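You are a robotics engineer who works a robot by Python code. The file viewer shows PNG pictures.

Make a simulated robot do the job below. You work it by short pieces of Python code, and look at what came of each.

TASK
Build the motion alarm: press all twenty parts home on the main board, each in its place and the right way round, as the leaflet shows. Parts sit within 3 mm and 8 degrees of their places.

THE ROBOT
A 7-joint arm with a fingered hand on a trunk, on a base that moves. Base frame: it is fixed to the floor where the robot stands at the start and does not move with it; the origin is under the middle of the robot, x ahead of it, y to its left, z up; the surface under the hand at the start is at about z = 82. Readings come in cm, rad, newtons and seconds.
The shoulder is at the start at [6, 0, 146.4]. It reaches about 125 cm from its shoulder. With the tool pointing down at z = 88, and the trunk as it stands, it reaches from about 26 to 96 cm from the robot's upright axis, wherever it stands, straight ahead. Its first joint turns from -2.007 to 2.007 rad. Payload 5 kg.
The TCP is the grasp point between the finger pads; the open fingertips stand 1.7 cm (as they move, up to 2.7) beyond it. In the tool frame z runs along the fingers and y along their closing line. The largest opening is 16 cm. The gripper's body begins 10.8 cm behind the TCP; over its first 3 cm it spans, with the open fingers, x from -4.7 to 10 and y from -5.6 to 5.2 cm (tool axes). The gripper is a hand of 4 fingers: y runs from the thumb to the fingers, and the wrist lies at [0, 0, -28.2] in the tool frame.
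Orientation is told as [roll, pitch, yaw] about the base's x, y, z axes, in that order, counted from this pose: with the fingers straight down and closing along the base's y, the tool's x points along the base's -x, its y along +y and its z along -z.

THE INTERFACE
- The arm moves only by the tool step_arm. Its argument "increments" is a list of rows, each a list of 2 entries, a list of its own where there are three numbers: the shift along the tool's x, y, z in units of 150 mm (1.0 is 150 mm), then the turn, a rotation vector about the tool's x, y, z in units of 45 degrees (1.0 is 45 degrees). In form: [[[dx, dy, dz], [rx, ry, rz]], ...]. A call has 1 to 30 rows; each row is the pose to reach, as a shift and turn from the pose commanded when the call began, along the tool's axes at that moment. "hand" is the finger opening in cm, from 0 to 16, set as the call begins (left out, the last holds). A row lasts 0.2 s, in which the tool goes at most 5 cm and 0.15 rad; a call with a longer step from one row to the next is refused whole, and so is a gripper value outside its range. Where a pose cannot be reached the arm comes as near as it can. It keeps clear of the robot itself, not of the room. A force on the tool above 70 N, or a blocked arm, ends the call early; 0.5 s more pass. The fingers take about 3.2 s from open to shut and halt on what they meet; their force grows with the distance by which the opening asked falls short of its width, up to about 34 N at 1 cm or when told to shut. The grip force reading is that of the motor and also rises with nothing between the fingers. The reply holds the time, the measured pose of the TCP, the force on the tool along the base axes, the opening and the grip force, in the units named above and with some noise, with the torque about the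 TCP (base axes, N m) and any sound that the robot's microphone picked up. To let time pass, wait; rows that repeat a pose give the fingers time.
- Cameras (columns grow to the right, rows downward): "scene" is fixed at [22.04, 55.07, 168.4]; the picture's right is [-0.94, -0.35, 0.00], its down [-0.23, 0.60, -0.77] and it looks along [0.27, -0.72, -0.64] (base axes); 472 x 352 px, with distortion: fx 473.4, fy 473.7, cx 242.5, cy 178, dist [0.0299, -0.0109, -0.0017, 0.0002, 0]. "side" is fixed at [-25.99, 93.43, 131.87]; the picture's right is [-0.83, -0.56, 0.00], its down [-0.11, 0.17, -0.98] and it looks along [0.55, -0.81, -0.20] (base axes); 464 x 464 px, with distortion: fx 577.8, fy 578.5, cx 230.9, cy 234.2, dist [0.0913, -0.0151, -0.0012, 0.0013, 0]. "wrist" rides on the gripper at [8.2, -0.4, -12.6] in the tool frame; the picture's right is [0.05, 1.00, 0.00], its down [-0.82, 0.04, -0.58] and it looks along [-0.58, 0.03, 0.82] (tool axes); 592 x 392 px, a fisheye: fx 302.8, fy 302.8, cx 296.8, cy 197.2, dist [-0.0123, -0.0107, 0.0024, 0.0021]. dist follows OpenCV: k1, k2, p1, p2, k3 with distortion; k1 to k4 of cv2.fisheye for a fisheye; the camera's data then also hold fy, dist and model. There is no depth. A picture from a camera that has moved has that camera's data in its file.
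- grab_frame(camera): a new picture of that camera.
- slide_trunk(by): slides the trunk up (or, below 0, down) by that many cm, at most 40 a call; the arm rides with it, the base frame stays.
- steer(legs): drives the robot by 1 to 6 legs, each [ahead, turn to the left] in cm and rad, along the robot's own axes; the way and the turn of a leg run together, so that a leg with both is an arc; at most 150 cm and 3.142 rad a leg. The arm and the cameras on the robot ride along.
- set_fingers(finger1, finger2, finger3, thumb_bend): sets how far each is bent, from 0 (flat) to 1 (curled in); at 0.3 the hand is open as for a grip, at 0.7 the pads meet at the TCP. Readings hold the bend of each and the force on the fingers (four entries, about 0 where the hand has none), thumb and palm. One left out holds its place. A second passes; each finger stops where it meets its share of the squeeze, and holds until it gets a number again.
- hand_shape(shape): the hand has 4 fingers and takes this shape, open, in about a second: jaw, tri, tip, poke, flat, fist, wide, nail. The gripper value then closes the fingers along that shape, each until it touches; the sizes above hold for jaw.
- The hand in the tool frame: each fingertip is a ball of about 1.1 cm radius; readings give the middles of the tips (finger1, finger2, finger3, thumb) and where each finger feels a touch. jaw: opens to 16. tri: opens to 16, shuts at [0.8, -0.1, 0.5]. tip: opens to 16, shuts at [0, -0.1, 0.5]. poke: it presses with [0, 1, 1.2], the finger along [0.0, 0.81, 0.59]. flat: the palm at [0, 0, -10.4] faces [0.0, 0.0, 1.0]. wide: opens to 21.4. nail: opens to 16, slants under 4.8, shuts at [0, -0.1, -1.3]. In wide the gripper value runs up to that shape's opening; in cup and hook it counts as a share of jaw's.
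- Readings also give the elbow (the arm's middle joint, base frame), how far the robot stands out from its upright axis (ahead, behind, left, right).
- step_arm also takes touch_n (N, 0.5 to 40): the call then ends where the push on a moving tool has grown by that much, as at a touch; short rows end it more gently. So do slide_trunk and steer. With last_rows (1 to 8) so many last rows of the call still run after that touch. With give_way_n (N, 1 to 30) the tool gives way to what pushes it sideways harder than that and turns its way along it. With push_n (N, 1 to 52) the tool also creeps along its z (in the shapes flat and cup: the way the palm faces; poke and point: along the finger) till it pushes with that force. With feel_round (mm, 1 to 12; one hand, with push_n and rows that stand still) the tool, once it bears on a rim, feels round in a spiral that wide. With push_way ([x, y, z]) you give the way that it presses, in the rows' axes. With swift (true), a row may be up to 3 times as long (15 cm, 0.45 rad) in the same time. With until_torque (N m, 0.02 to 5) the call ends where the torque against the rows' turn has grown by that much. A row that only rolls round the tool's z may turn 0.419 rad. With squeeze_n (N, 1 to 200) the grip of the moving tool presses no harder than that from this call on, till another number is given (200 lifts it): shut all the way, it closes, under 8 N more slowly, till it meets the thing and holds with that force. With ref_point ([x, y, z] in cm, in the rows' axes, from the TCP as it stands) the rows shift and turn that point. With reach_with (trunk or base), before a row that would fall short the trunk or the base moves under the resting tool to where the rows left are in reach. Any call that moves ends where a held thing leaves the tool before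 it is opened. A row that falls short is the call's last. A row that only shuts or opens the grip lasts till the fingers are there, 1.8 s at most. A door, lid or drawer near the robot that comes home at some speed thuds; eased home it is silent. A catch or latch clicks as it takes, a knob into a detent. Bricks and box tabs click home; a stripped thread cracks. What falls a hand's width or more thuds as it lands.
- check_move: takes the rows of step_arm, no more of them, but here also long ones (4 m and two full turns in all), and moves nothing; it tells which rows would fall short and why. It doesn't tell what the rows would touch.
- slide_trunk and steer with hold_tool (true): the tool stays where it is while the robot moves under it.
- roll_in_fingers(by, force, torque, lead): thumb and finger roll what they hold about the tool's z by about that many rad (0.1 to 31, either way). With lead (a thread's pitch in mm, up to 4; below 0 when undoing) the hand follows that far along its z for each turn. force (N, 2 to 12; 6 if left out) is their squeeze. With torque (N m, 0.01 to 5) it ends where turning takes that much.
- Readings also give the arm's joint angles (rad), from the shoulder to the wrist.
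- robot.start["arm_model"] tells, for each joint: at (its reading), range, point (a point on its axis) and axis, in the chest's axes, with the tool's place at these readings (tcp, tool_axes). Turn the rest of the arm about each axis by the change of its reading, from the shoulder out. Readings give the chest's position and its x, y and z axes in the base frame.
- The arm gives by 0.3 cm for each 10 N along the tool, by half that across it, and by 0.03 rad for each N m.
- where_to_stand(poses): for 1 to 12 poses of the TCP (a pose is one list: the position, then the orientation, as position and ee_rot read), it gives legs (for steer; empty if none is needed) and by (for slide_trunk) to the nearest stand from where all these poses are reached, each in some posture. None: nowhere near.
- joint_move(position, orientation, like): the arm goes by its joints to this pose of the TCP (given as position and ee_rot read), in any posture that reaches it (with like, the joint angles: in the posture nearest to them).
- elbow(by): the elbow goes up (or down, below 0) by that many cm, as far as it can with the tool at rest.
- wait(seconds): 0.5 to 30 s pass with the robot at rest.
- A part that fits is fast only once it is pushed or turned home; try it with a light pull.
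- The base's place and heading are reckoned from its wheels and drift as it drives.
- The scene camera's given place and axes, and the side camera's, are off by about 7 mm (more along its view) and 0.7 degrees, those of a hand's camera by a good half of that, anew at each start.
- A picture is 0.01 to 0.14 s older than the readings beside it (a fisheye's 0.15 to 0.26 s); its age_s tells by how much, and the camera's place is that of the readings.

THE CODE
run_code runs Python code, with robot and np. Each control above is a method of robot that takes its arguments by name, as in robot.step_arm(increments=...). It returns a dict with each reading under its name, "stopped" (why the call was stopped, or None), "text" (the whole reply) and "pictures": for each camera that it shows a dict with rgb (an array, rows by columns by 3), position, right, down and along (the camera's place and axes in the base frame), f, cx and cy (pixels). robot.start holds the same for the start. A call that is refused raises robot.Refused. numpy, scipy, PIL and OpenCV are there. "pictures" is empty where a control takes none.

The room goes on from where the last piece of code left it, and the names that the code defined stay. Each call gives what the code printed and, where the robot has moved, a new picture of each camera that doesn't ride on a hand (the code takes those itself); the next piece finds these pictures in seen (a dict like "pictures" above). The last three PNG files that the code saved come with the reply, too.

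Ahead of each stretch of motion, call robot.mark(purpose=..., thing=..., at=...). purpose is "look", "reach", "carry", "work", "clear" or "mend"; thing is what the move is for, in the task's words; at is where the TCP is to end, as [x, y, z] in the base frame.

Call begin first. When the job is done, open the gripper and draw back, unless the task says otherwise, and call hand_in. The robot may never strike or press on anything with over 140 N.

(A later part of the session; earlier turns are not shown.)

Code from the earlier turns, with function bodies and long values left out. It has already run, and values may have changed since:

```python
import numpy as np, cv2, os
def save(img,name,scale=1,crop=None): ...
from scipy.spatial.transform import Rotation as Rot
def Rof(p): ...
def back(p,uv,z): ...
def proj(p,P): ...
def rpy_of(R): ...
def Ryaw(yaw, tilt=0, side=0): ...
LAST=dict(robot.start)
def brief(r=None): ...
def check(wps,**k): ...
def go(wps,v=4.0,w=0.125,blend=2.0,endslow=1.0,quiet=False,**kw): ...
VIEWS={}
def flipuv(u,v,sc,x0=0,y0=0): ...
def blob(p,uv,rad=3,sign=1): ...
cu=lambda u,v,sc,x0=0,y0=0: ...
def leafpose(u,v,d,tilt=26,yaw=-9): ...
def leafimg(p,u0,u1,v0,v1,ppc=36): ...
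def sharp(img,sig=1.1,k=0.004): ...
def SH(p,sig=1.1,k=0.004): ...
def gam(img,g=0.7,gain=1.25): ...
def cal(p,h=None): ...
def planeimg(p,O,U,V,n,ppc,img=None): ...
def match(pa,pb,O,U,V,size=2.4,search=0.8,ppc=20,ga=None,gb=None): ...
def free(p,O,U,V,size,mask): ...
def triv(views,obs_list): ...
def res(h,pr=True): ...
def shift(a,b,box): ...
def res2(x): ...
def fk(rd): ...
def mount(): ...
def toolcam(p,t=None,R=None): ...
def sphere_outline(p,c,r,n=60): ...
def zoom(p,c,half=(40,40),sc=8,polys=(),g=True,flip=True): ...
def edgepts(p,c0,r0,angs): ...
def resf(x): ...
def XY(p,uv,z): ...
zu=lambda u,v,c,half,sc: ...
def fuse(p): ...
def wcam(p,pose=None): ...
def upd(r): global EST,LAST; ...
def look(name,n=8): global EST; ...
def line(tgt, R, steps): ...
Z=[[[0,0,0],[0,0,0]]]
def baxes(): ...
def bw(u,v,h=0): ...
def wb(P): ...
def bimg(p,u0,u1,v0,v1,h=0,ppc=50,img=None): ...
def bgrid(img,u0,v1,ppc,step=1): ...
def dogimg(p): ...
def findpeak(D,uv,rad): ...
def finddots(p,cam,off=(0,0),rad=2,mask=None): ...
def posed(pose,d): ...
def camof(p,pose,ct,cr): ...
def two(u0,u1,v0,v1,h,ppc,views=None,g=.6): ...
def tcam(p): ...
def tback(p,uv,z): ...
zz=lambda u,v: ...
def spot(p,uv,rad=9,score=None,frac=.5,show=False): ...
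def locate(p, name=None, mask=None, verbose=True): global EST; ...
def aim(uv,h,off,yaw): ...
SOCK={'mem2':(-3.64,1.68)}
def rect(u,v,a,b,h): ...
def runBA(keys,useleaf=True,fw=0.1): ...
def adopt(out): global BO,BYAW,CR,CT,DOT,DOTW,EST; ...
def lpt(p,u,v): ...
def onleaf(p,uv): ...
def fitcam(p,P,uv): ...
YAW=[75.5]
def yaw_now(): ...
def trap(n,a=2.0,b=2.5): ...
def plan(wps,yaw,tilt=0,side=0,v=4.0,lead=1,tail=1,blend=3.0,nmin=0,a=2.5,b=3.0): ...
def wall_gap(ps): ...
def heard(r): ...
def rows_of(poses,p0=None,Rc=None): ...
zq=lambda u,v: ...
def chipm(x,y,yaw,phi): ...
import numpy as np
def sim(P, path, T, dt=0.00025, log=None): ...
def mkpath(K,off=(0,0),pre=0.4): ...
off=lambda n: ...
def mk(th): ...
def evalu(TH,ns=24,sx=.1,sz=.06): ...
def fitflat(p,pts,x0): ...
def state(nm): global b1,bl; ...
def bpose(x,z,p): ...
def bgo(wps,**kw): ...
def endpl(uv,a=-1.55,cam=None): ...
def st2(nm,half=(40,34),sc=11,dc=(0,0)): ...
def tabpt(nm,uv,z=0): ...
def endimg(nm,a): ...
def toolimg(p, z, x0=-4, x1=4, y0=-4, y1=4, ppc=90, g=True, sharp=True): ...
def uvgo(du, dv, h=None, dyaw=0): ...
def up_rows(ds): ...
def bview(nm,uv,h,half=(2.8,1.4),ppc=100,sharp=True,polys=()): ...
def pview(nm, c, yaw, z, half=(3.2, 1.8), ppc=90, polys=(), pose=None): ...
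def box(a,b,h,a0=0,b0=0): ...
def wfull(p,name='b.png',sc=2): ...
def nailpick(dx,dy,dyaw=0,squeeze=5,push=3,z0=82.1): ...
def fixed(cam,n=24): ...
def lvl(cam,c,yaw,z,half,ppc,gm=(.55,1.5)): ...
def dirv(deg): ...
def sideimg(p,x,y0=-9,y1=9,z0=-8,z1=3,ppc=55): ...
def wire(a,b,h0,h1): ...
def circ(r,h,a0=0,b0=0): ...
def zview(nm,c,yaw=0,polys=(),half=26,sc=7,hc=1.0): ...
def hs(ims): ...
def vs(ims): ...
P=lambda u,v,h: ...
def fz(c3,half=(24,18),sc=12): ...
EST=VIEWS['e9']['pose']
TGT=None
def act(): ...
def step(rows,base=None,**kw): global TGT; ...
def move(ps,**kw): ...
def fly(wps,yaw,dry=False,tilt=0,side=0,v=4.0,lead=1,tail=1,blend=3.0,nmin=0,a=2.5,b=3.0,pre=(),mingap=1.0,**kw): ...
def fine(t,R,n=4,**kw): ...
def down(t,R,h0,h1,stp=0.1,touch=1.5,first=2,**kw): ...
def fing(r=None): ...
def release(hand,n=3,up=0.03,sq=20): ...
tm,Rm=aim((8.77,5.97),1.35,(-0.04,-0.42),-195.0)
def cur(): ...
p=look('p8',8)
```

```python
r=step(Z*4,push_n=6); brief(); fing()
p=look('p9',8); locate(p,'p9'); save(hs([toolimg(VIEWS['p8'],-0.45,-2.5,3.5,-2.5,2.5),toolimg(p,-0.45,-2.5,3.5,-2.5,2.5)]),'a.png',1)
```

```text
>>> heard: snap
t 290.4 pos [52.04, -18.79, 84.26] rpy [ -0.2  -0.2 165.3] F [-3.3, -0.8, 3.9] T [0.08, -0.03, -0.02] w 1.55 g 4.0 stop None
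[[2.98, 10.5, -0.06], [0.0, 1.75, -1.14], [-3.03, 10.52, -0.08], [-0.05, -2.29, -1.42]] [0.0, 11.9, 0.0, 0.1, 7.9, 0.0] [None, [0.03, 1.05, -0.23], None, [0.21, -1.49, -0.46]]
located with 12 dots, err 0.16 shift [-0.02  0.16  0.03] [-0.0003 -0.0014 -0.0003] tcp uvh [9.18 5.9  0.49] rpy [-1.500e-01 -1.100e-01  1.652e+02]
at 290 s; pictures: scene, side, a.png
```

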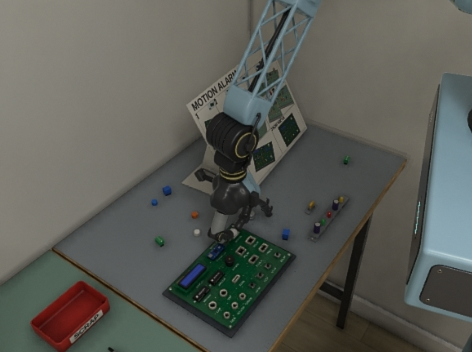

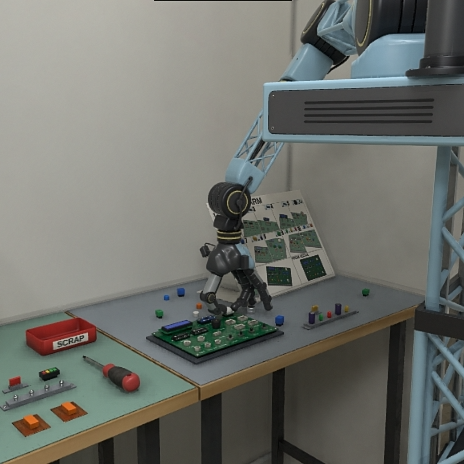

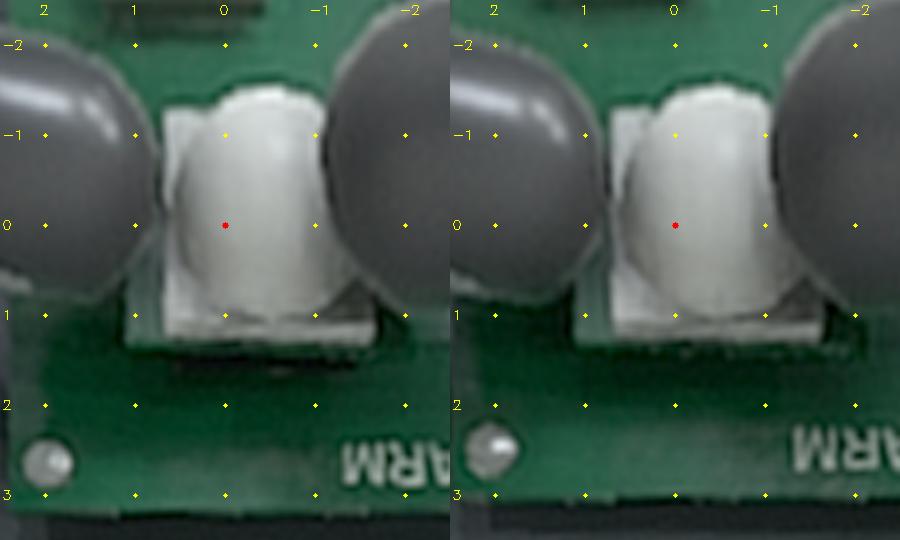

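```python
robot.mark(purpose='clear',thing='motion sensor (white dome)',at=[float(x) for x in cur()[0]+[0,0,3]])
r=step([[[-0.05/15,0,-0.08/15],[0,0,0]]]*3,hand=3.0,squeeze_n=20); brief(); fing()
rp=np.array([40.5,-23.])
save(vs([hs([pview(n,rp,0,83.95,(2.2,2.2),80) for n in('e0','p0','b5')]),hs([bview(n,(7.7,1.655),h,(3.3,1.2),80) for n,h in(('board1',.55),('b5',.55))]),hs([bview(n,(7.7,1.655),h,(3.3,1.2),80) for n,h in(('e0',.55),('e5',.55))])]),'a.png',1)
```

```text
t 292.9 pos [51.86, -19.24, 84.22] rpy [ 0.000e+00 -1.000e-01  1.652e+02] F [-3.4, -8.5, 2.0] T [0.07, -0.01, 0.0] w 3.21 g 0.0 stop None
[[3.06, 12.52, -1.45], [-0.02, 2.59, -1.09], [-2.95, 12.35, -1.59], [0.03, -3.01, -1.48]] [0.1, 0.0, 0.1, 0.1, 19.4, 0.1] [None, None, None, [0.11, -1.99, -0.28]]
at 293 s; pictures: scene, side, a.png
```

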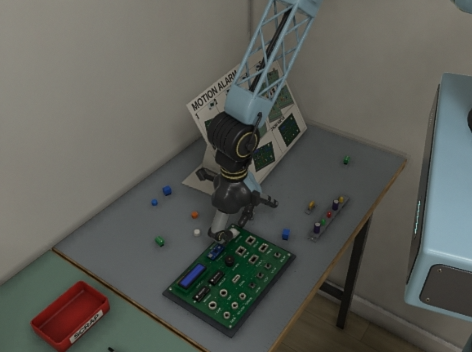

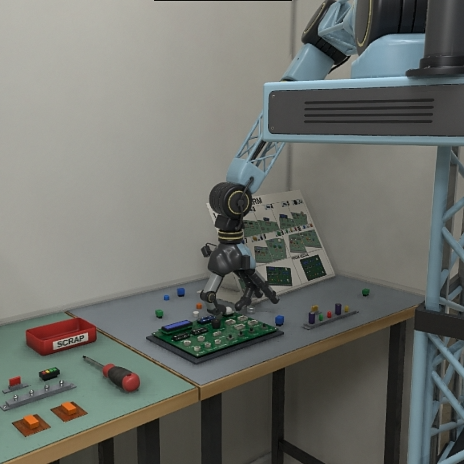

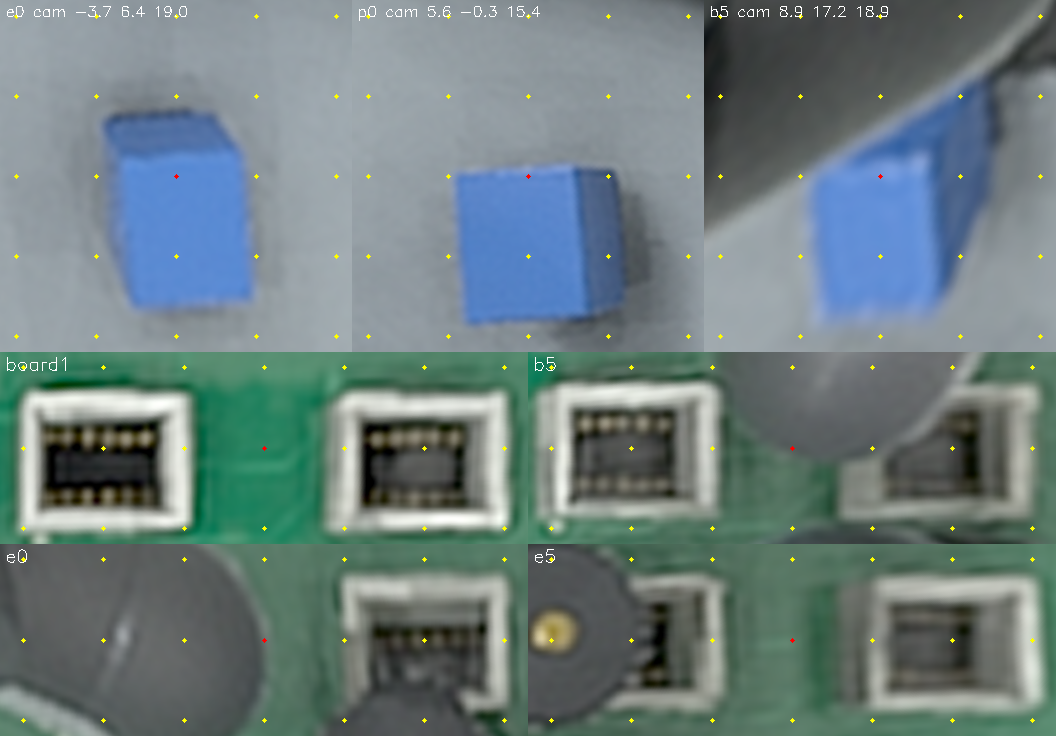

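```python
p=look('p10',8); locate(p,'p10'); save(hs([toolimg(VIEWS['p9'],-0.3,-2.5,2.5,-3.5,3),toolimg(p,-0.3,-2.5,2.5,-3.5,3)]),'a.png',1); print(LAST['text'].split('\n')[-2:])
```

```text
located with 10 dots, err 0.17 shift [ 0.03  0.17 -0.07] [-0.0006 -0.0003 -0.0009] tcp uvh [9.62 5.86 0.36] rpy [ 4.0000e-02 -1.0000e-01  1.6508e+02]
['chest position: [-0.1, -0.08, 146.9]', 'chest axes: [[1.0, -0.0002, 0.0001], [0.0002, 1.0, 0.0006], [-0.0001, -0.0006, 1.0]]']
at 293 s; pictures: a.png
```

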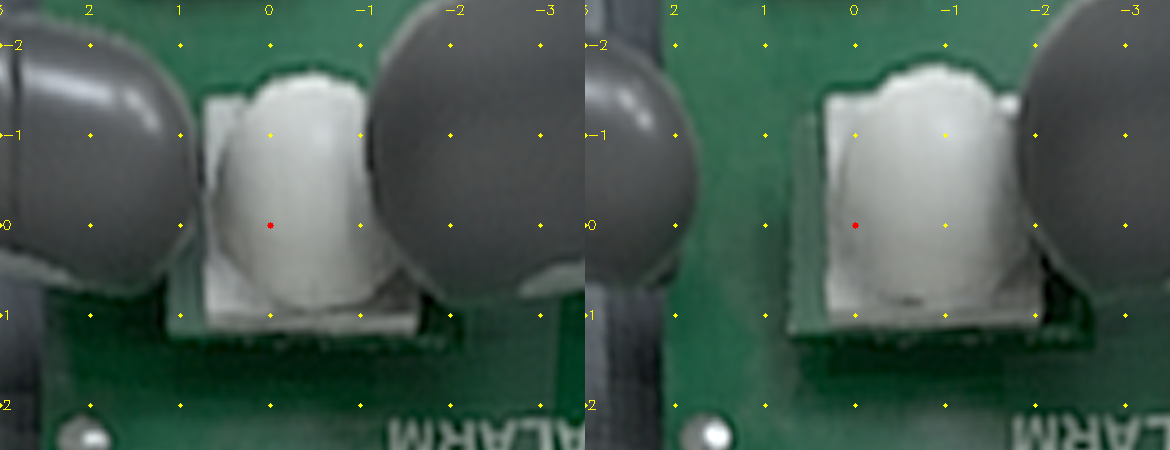

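```python
robot.mark(purpose='mend',thing='motion sensor (nail stuck on it)',at=[float(x) for x in act()[0]+act()[1]@np.array([0,-0.4,0])])
r=step([[[-0.06/15,-d/15,0],[0,0,0]] for d in (0.1,0.2,0.3,0.3)]); brief(); fing()
```

```text
t 294.0 pos [51.98, -18.61, 84.14] rpy [-1.000e-01 -2.000e-01  1.653e+02] F [-0.5, 0.1, 0.1] T [0.03, 0.02, -0.02] w 3.21 g 0.0 stop None
[[3.06, 12.52, -1.45], [-0.02, 2.59, -1.09], [-2.95, 12.35, -1.59], [-0.03, -2.86, -1.33]] [0.0, 0.0, 0.1, 0.0, 0.0, 0.0] None
at 294 s; pictures: scene, side
```

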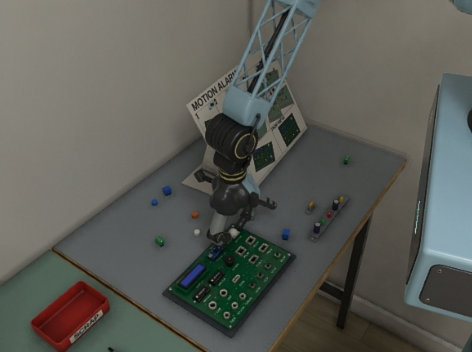

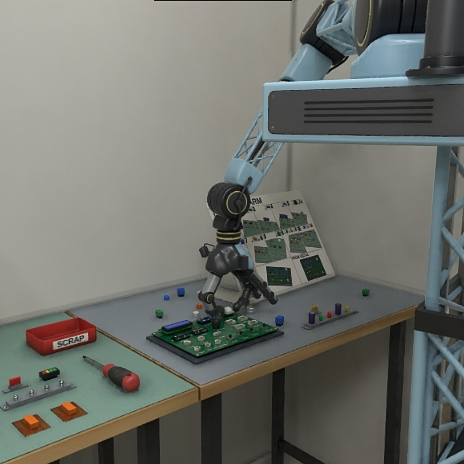

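```python
TGT=None
robot.mark(purpose='clear',thing='motion sensor (white dome)',at=[float(x) for x in act()[0]+[0,0,3]])
r=step([[[0,-y/15,-z/15],[0,0,0]] for y,z in ((0.15,0.03),(0.25,0.12),(0.27,0.45),(0.27,0.95))],touch_n=2.5); brief(); fing()
p=look('p11',6); locate(p,'p11'); save(toolimg(p,wb(EST[0])[2]-0.78,-2.5,2.5,-3.5,3),'a.png',1)
```

```text
t 295.2 pos [52.01, -18.3, 85.22] rpy [-1.000e-01 -1.000e-01  1.652e+02] F [-0.1, -0.1, 0.6] T [0.03, 0.01, -0.01] w 3.23 g 0.2 stop None
[[3.06, 12.52, -1.45], [-0.02, 2.59, -1.09], [-2.95, 12.35, -1.59], [-0.03, -2.86, -1.33]] [0.1, 0.0, 0.1, 0.0, 0.1, 0.0] None
located with 10 dots, err 0.15 shift [ 0.05  0.09 -0.35] [ 0.0005 -0.      0.0002] tcp uvh [8.69 5.85 1.1 ] rpy [-1.1000e-01 -1.2000e-01  1.6519e+02]
at 295 s; pictures: scene, side, a.png
```

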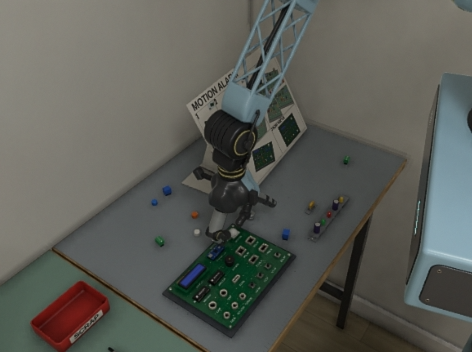

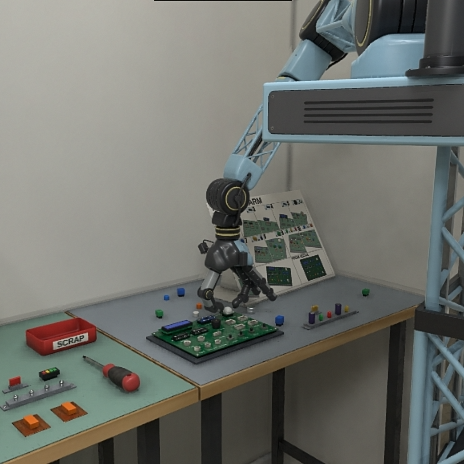

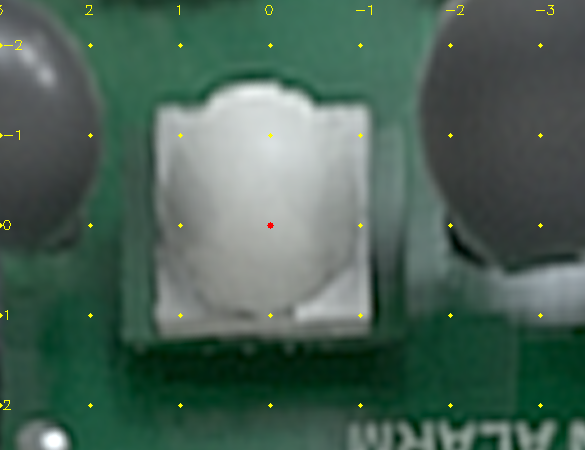

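```python
def lview(p,zrel,x0=-2.5,x1=3.5,y0=-2.5,y1=2.5,ppc=90,polys=()):
    # level plane zrel below the TCP, axes of the hand's yaw; up = forward, left = finger side
    t,R=p['pose']; Rl=Ryaw(np.degrees(rpy_of(R)[2])); cam=wcam(p)
    xs=x0+(np.arange(int(round((x1-x0)*ppc)))+.5)/ppc; ys=y1-(np.arange(int(round((y1-y0)*ppc)))+.5)/ppc; X,Y=np.meshgrid(xs,ys,indexing='ij')
    uv=proj(cam,t+np.c_[X.ravel(),Y.ravel(),np.full(X.size,zrel)]@Rl.T).reshape(X.shape+(2,)).astype(np.float32)
    if 'sh' not in p: p['sh']=gam(SH(p,1,.02)['rgb'].clip(0,255),.6,1.2).astype(np.float32)
    im=np.ascontiguousarray(cv2.remap(p['sh'],uv[...,0],uv[...,1],cv2.INTER_CUBIC).clip(0,255).astype(np.uint8))
    for x in np.arange(np.ceil(x0),x1):
        cv2.putText(im,'%g'%x,(2,int((x-x0)*ppc)+4),0,.45,(255,255,0),1)
        for y in np.arange(np.floor(y1),y0,-1): cv2.circle(im,(int((y1-y)*ppc),int((x-x0)*ppc)),2 if x or y else 3,(255,255,0) if x or y else (255,0,0),-1)
    for y in np.arange(np.floor(y1),y0,-1): cv2.putText(im,'%g'%y,(int((y1-y)*ppc)-6,14),0,.45,(255,255,0),1)
    cols=[(255,80,80),(0,255,255),(255,0,255)]
    for i,W in enumerate(polys):
        Q=(back(cam,proj(cam,np.array(W)),t[2]-zrel)-t)@Rl
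        cv2.polylines(im,[(np.c_[y1-Q[:,1],Q[:,0]-x0]*ppc*16).round().astype(np.int32)],False,cols[i%3],1,cv2.LINE_AA,4)
    return im
def lev(dx,dy,z=None):
    t,R=act(); q=t+Ryaw(np.degrees(rpy_of(R)[2]))@np.array([dx,dy,0.])
    if z is not None: q[2]=z
    return q
_fly=fly
def fly(wps,yaw,hold=1,**kw):
    if kw.get('dry'): return _fly(wps,yaw,**kw)
    mk_={k:kw.pop(k) for k in list(kw) if k in('hand','squeeze_n','touch_n')}; mg=kw.get('mingap',1.0)
    ps=_fly(wps,yaw,dry=True,**kw); gaps=wall_gap(ps)
    ck=robot.check_move(increments=rows_of([ps[i] for i in np.unique(np.linspace(0,len(ps)-1,min(30,len(ps))).round().astype(int))]))['text']
    if 'every row is in reach' not in ck: raise Exception(ck)
    if gaps.min()<mg: raise Exception('gap')
    r=move(ps+ps[-1:]*hold,**mk_); YAW[0]=yaw if not r['stopped'] else YAW[0]; return r
def fine(t,R,n=4,hold=1,**kw):
    p0,Rc=cur(); rv=Rot.from_matrix(R@Rc.T).as_rotvec(); f=np.arange(1,n+1)/n; f=np.r_[1-(1-f)**1.6,np.ones(hold)]
    return move([(p0+(t-p0)*x,Rot.from_rotvec(rv*x).as_matrix()@Rc) for x in f],**kw)
EST=None; SOCK['relay1']=(5.76,1.64); SOCK['relay2']=(9.72,1.64)
rp=np.array([40.5,-23.76]); yk=-89.; tpre=np.r_[rp,86.5]+0.25*dirv(yk); p0=cur()[0]
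robot.mark(purpose='reach',thing='first relay',at=[float(tpre[0]),float(tpre[1]),84.05])
fly([p0+[0,0,2.5],p0+[-2.0,-1.0,5.0]],-178,blend=2,a=1.5,b=1.5,lead=1,tail=0,hold=0)
upd(robot.hand_shape(shape='tip'))
fly([np.r_[tpre[:2]+[1,0.4],90.0],tpre],yk,side=4,blend=2.5,nmin=15,lead=0,tail=2,hand=2.7)
p=look('r0',8); fing()
save(lview(p,EST[0][2]-83.95,-3,3,-3,3),'a.png',1); wfull(p)
```

```text
3 rows; gaps [23.8 39.8  4. ] | every row is in reach
t 296.3 pos [50.11, -19.22, 90.08] rpy [ 1.000e-01  3.000e-01 -1.781e+02] F [-0.4, -0.6, 0.8] T [-0.02, 0.0, 0.02] w 3.23 g 0.0 stop None
15 rows; gaps [26.2 39.4  2.5] | every row is in reach
t 300.8 pos [40.6, -23.93, 86.56] rpy [  4.1   0.2 -89. ] F [1.2, -0.8, 0.4] T [0.02, 0.0, -0.01] w 2.74 g 0.1 stop None
[[2.97, 12.3, -1.29], [0.01, 2.3, 0.56], [-2.98, 12.42, -1.55], [0.01, -2.69, 0.37]] [0.1, 0.0, 0.0, 0.0, 0.0, 0.1] None
at 301 s; pictures: scene, side, a.png, b.png
```

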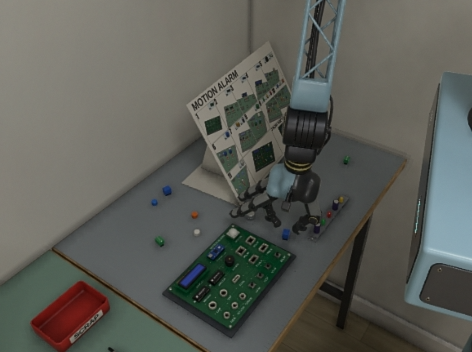

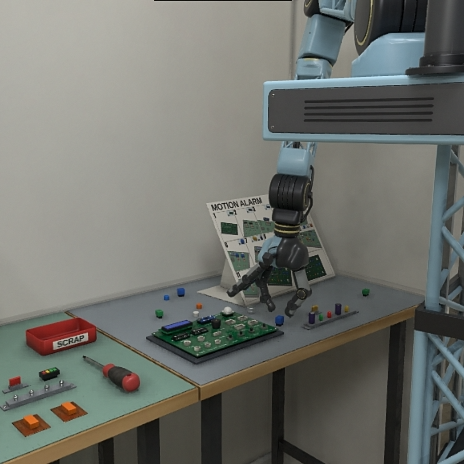

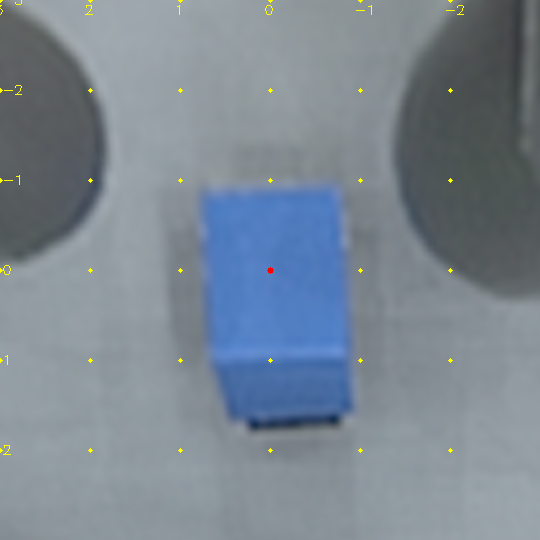

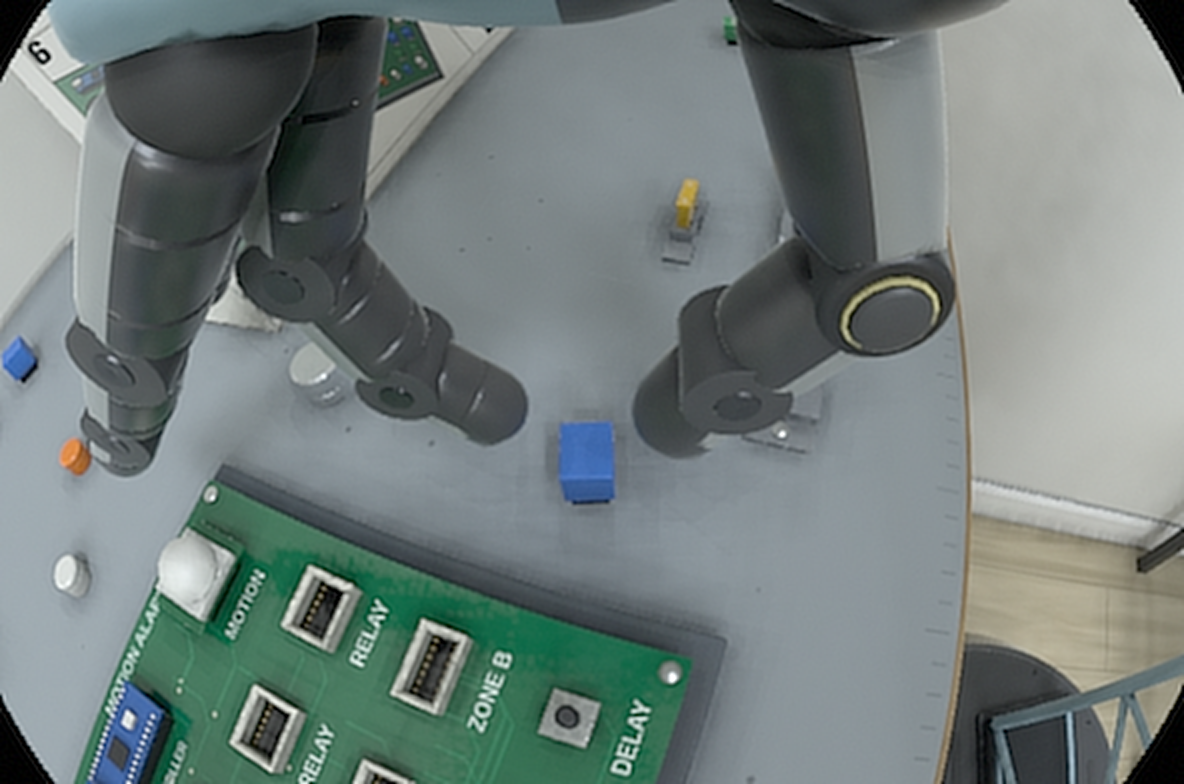

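```python
t=lev(-0.15,0.0,84.2); R=Ryaw(-88.,0,4)
fine(t,R,n=3,hand=2.4); fing()
p=look('r1',8); zR=EST[0][2]-83.97; a=lview(p,zR,-2,2.5,-2,2); print(zR)
if max(LAST['finger forces'])<1.5:
    r=step(Z*3,hand=0.6,squeeze_n=2.7); brief(); fing()
    p=look('r2',8); a=hs([a,lview(p,zR,-2,2.5,-2,2)])
    tm,Rm=aim(SOCK['relay1'],2.25,(0,0),-104.44); robot.mark(purpose='carry',thing='first relay',at=[float(x) for x in tm])
    p0,Rc=cur(); move([(p0+[0,0,d],Rc) for d in(0.25,0.7,1.1,1.2)]); fing()
    p=look('r3',8); a=hs([a,lview(p,zR,-2,2.5,-2,2)])
save(a,'a.png',1)
```

```text
t 302.0 pos [40.54, -24.08, 84.1] rpy [  4.2  -0.2 -88. ] F [-0.7, -0.5, -0.2] T [0.0, -0.01, 0.01] w 2.39 g 0.1 stop None
[[2.97, 12.55, -1.51], [0.06, 2.24, 0.56], [-3.1, 11.87, -0.97], [0.05, -2.44, 0.43]] [0.0, 0.0, 0.0, 0.0, 0.0, 0.0] None
0.19657150087306263
t 303.7 pos [40.53, -24.07, 84.1] rpy [  4.2  -0.2 -88. ] F [0.0, 0.6, 0.3] T [-0.01, -0.01, -0.01] w 1.23 g 2.6 stop None
[[2.95, 11.38, -0.61], [0.01, 1.62, 0.67], [-3.01, 11.67, -0.71], [0.05, -1.94, 0.33]] [0.0, 3.1, 0.0, 0.0, 3.0, 0.1] [None, [-0.03, 0.84, 0.59], None, [0.01, -0.82, 0.51]]
t 304.8 pos [40.63, -24.04, 85.31] rpy [  4.2  -0.2 -88. ] F [0.0, 0.0, 0.6] T [0.0, 0.02, 0.03] w 1.24 g 2.7 stop None
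[[3.02, 11.25, -0.51], [0.01, 1.62, 0.67], [-3.02, 11.17, -0.52], [0.05, -1.94, 0.33]] [0.0, 3.0, 0.1, 0.0, 3.1, 0.1] [None, [-0.04, 0.8, 0.6], None, [0.01, -0.77, 0.43]]
at 305 s; pictures: scene, side, a.png
```

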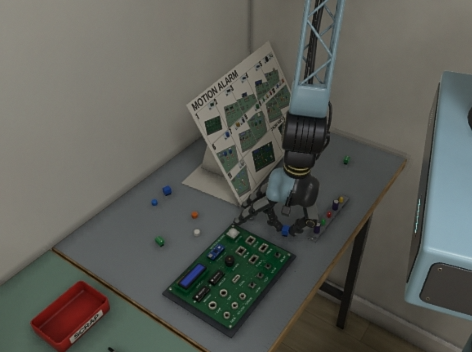

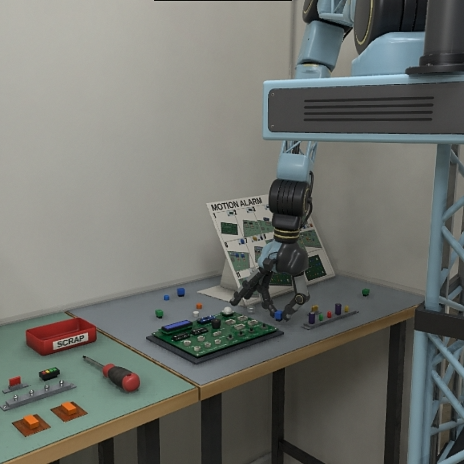

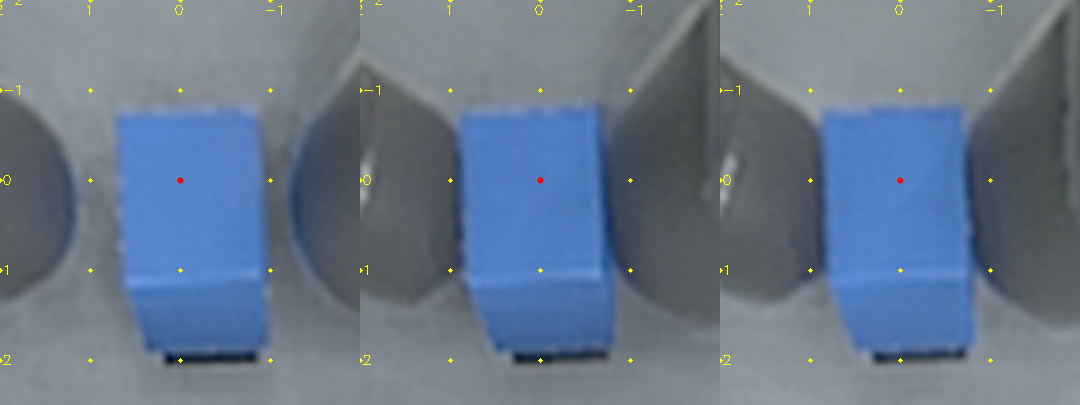

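```python
def sockpoly(uv,a,b,h=.55): return rect(uv[0],uv[1],a,b,h)
yk=-106.9; tm,_=aim(SOCK['relay1'],3.05,(0.17,0.03),yk); p0=cur()[0]
fly([np.r_[p0[:2]+[0.2,0.2],87.8],np.r_[tm[:2]+[-0.4,-0.5],87.7],tm],yk,side=4,blend=1.6,v=3.2,lead=2)
fing(); p=look('r4',8); locate(p,'r4'); print('target',wb(tm).round(2),'reading',wb(np.array(LAST['position'])).round(2))
save(hs([lview(VIEWS['r3'],zR,-2,3.5,-2,2),lview(p,zR,-2,3.5,-2,2,polys=[sockpoly(SOCK['relay1'],2.05,1.65)])]),'a.png',1)
```

```text
8 rows; gaps [25.1 40.7 15.9] | every row is in reach
t 306.9 pos [48.55, -14.57, 86.81] rpy [   3.7    0.  -106.7] F [0.2, 0.6, 0.2] T [0.02, 0.01, -0.02] w 1.24 g 2.7 stop None
[[3.02, 11.25, -0.51], [0.01, 1.62, 0.67], [-3.02, 11.17, -0.52], [0.05, -1.94, 0.33]] [0.1, 3.0, 0.0, 0.0, 2.8, 0.1] [None, [0.02, 0.8, 0.65], None, [-0.06, -0.76, 0.49]]
located with 25 dots, err 0.09 shift [ 0.1   0.12 -0.05] [-0.0004 -0.0004 -0.0003] tcp uvh [5.95 1.7  3.  ] rpy [ 3.7600e+00 -9.0000e-02 -1.0676e+02]
target [5.93 1.6  3.05] reading [6.01 1.58 3.05]
at 307 s; pictures: scene, side, a.png
```

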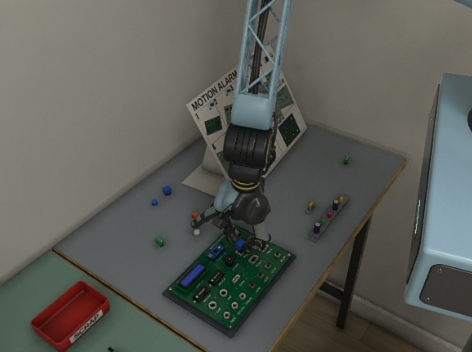

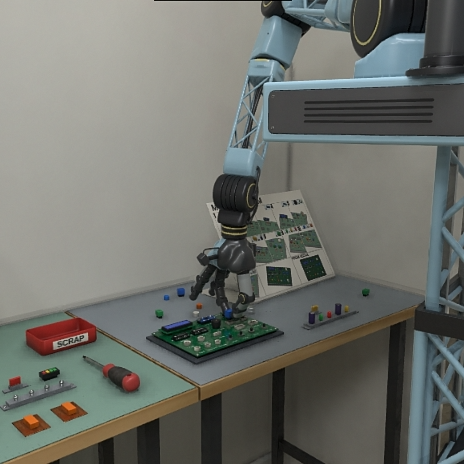

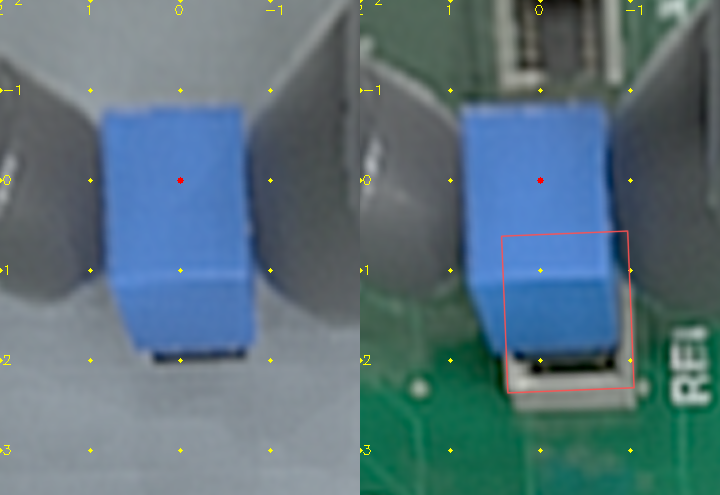

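```python
print(tm, yk, cur())
robot.mark(purpose="work", thing="first relay", at=[float(tm[0]),float(tm[1]),float(tm[2]-0.8)])
r=down(tm,Ryaw(-106.9,0,4),tm[2]-0.05,tm[2]-1.1,stp=0.11,touch=3)
print(r['text'] if isinstance(r,dict) else r)
p=look('rl1a',1)
```

```text
[ 48.59076555 -14.50067908  86.80573468] -106.9 (array([ 48.650384  , -14.52915882,  86.77458396]), array([[ 0.28923624,  0.95512766,  0.06382433],
       [ 0.95725716, -0.28851878, -0.02038716],
       [-0.00105782,  0.066993  , -0.99775288]]))
t 309.3 pos [48.51, -14.6, 86.26] rpy [ 3.700e+00 -1.000e-01 -1.073e+02] F [-0.6, -1.2, 1.3] T [-0.02, -0.03, 0.0] w 1.3 g 2.7 stop stopped in row 9: the force on the tool changed by as much as was asked; the commanded pose now lies on the row's line, as far along as the tool got
[0.1, 3.1, 0.1, 0.0, 3.4, 0.1] [None, [0.01, 0.79, 0.5], None, [0.04, -0.82, 0.48]]
clock: 309.3
position: [48.51, -14.6, 86.26]
ee_rot: [0.065, -0.002, -1.872]
ft_force: [-0.6, -1.2, 1.3]
ft_torque: [-0.02, -0.03, 0.0]
gripper_width: 1.3
grasp_force: 2.7
shape: tip
bend: [0.12, 0.67, 0.12, 0.67]
finger forces: [0.1, 3.1, 0.1, 0.0, 3.4, 0.1]
fingertips: [[3.02, 11.25, -0.51], [0.01, 1.62, 0.67], [-3.02, 11.17, -0.52], [0.05, -1.94, 0.33]]
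touch: [-, [0.01, 0.79, 0.5], -, [0.04, -0.82, 0.48]]
joint angles: [0.75, 1.29, 0.396, 2.138, 0.86, -0.483, -1.159]
elbow: [42.89, -32.24, 156.66]
joints allow a turn about the tool's z of: [3.316, -4.712]
trunk travel left (down, up): [-82.2, 16.8]
robot x, y, heading: [0.03, -0.16, 0.001]
stands out: [61.8, 31.0, 35.0, 41.7]
chest position: [-0.05, -0.08, 146.61]
chest axes: [[1.0, 0.0, -0.0001], [0.0, 1.0, 0.0001], [0.0001, -0.0001, 1.0]]
stopped in row 9: the force on the tool changed by as much as was asked; the commanded pose now lies on the row's line, as far along as the tool got
at 309 s; pictures: scene, side
```

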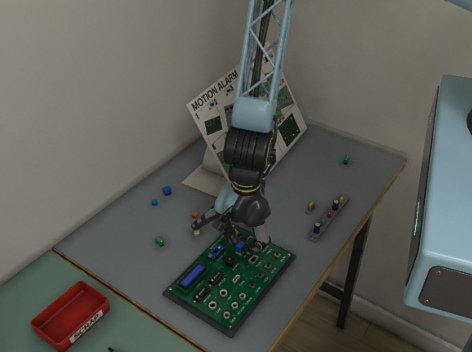

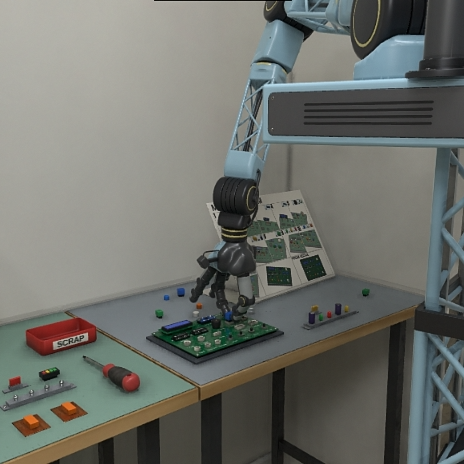

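```python
import inspect
wfull(p,'b.png',2)
```

```text
at 309 s; pictures: b.png
```

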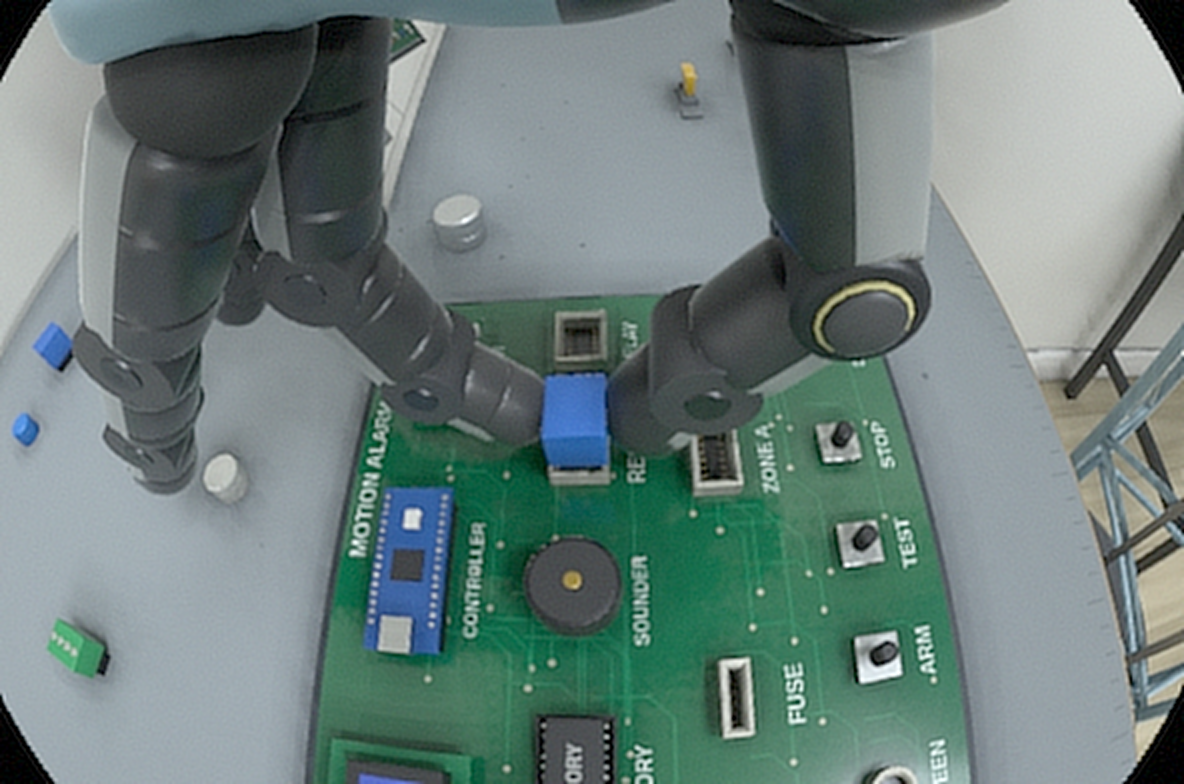

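```python
locate(p)
r=step([[[0,0,0],[0,0,0]]]*5,push_n=5)
brief(); fing()
p=look('rl1b',4); locate(p); wfull(p)
```

```text
located with 25 dots, err 0.1 shift [ 0.07  0.1  -0.02] [ 0.0007 -0.0011  0.001 ] tcp uvh [6.   1.55 2.45] rpy [ 3.7800e+00 -4.0000e-02 -1.0719e+02]
t 310.4 pos [48.55, -14.61, 86.15] rpy [ 3.700e+00 -1.000e-01 -1.073e+02] F [-0.2, -0.9, 3.5] T [-0.01, -0.01, 0.02] w 1.32 g 3.0 stop None
[[3.02, 11.25, -0.51], [0.01, 1.62, 0.67], [-3.02, 11.17, -0.52], [0.05, -1.94, 0.33]] [0.1, 3.6, 0.0, 0.1, 3.7, 0.0] [None, [0.03, 0.81, 0.45], None, [-0.01, -0.77, 0.49]]
located with 24 dots, err 0.09 shift [ 0.04  0.15 -0.08] [ 0.0007 -0.0013  0.0012] tcp uvh [6.06 1.58 2.34] rpy [ 3.7900e+00 -5.0000e-02 -1.0717e+02]
at 310 s; pictures: scene, side, b.png
```

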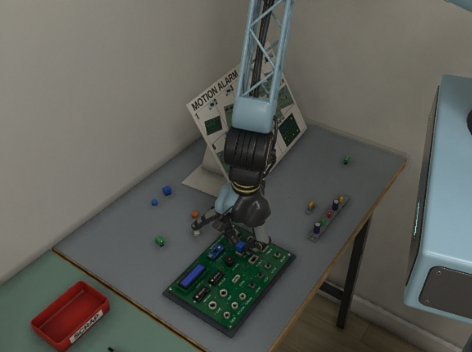

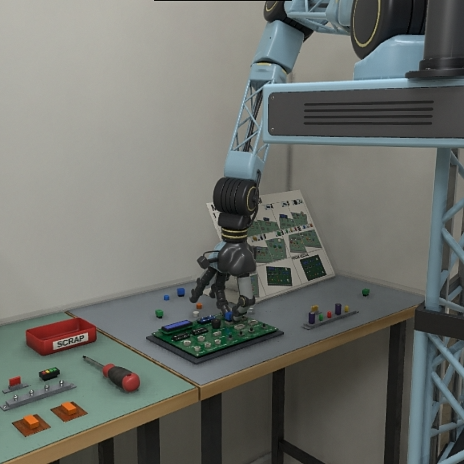

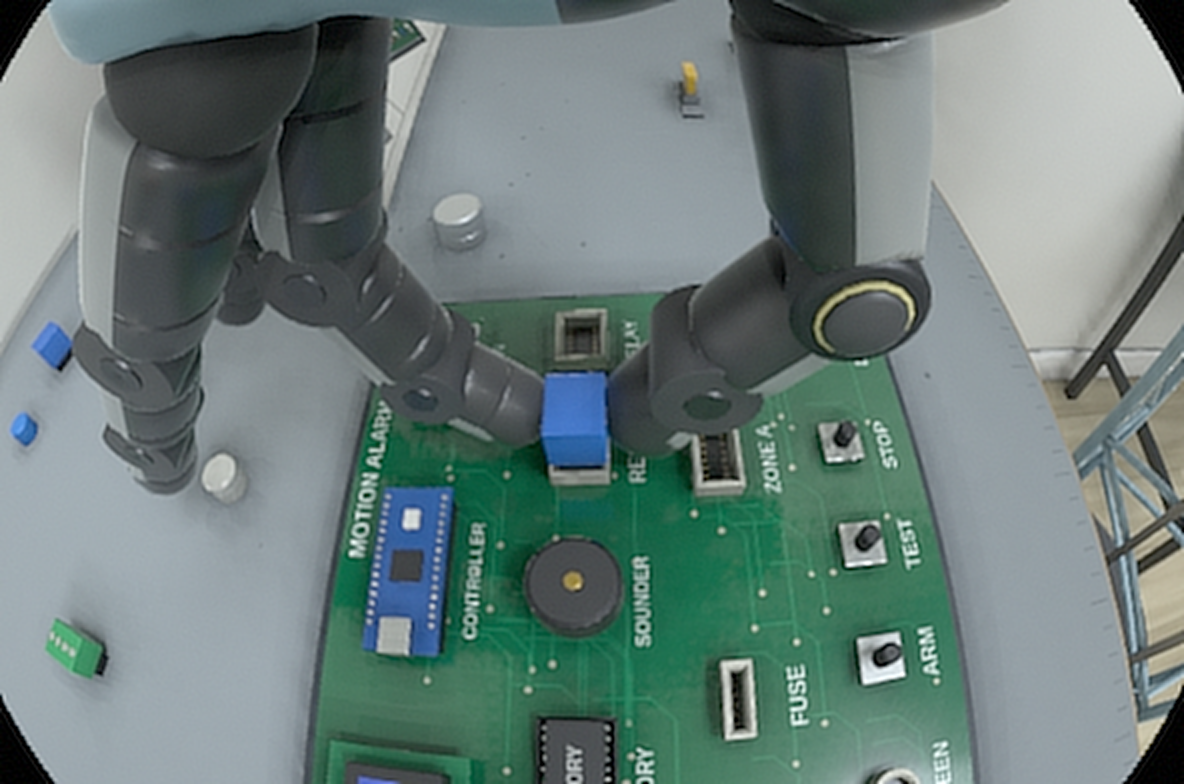

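```python
ims=[bview('rl1b',(5.76,1.64),h,half=(2.2,1.5),ppc=110,polys=[sockpoly((5.76,1.64),1.9,1.5,h)]) for h in (0.55,2.05,2.3,2.55)]
save(vs([hs(ims[:2]),hs(ims[2:])]),'a.png')
save(p['rgb'],'b.png',scale=8,crop=(240,150,340,260))
```

```text
at 310 s; pictures: a.png, b.png
```

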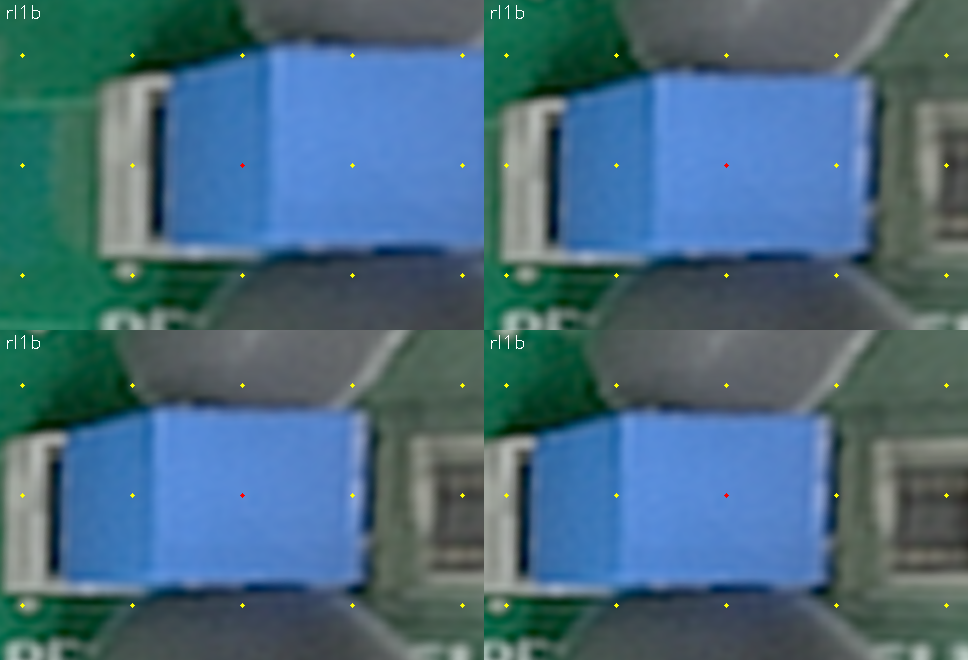

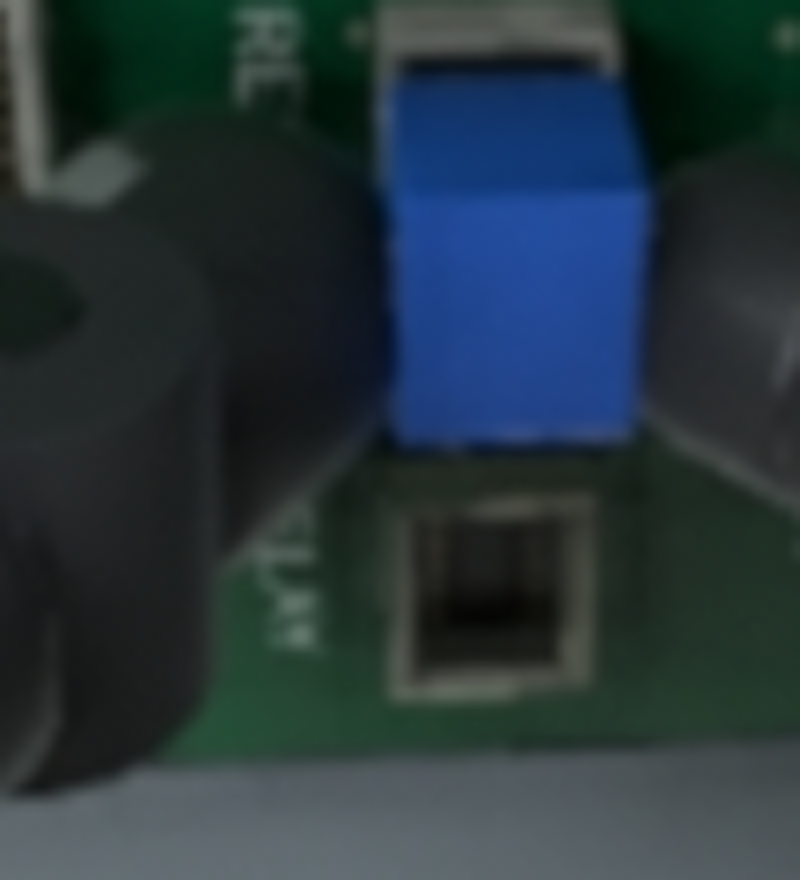

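```python
ks=list(VIEWS)[-8:]; print(ks)
ims=[]
for k in ks[-4:]:
    q=VIEWS[k]; im=cv2.resize(gam(SH(q,1,.02)['rgb'],.6,1.2)[120:260,250:350].clip(0,255).astype(np.uint8),None,fx=4,fy=4,interpolation=cv2.INTER_CUBIC)
    for y in range(0,560,40): cv2.line(im,(0,y),(20,y),(255,255,0),1)
    cv2.putText(im,k,(25,18),0,.6,(255,255,255),1); ims.append(im)
    print(k,wb(q['pose'][0]).round(2))
save(hs(ims),'a.png')
ims=[bview(k,(7.7,1.64),0.55,half=(3.6,1.5),ppc=100) for k in ('e0','b5','r0','d8')]
save(vs([hs(ims[:2]),hs(ims[2:])]),'b.png')
```

```text
['p11', 'r0', 'r1', 'r2', 'r3', 'r4', 'rl1a', 'rl1b']
r3 [17.21 -3.77  1.59]
r4 [5.95 1.7  3.  ]
rl1a [6.   1.55 2.45]
rl1b [6.06 1.58 2.34]
at 310 s; pictures: a.png, b.png
```

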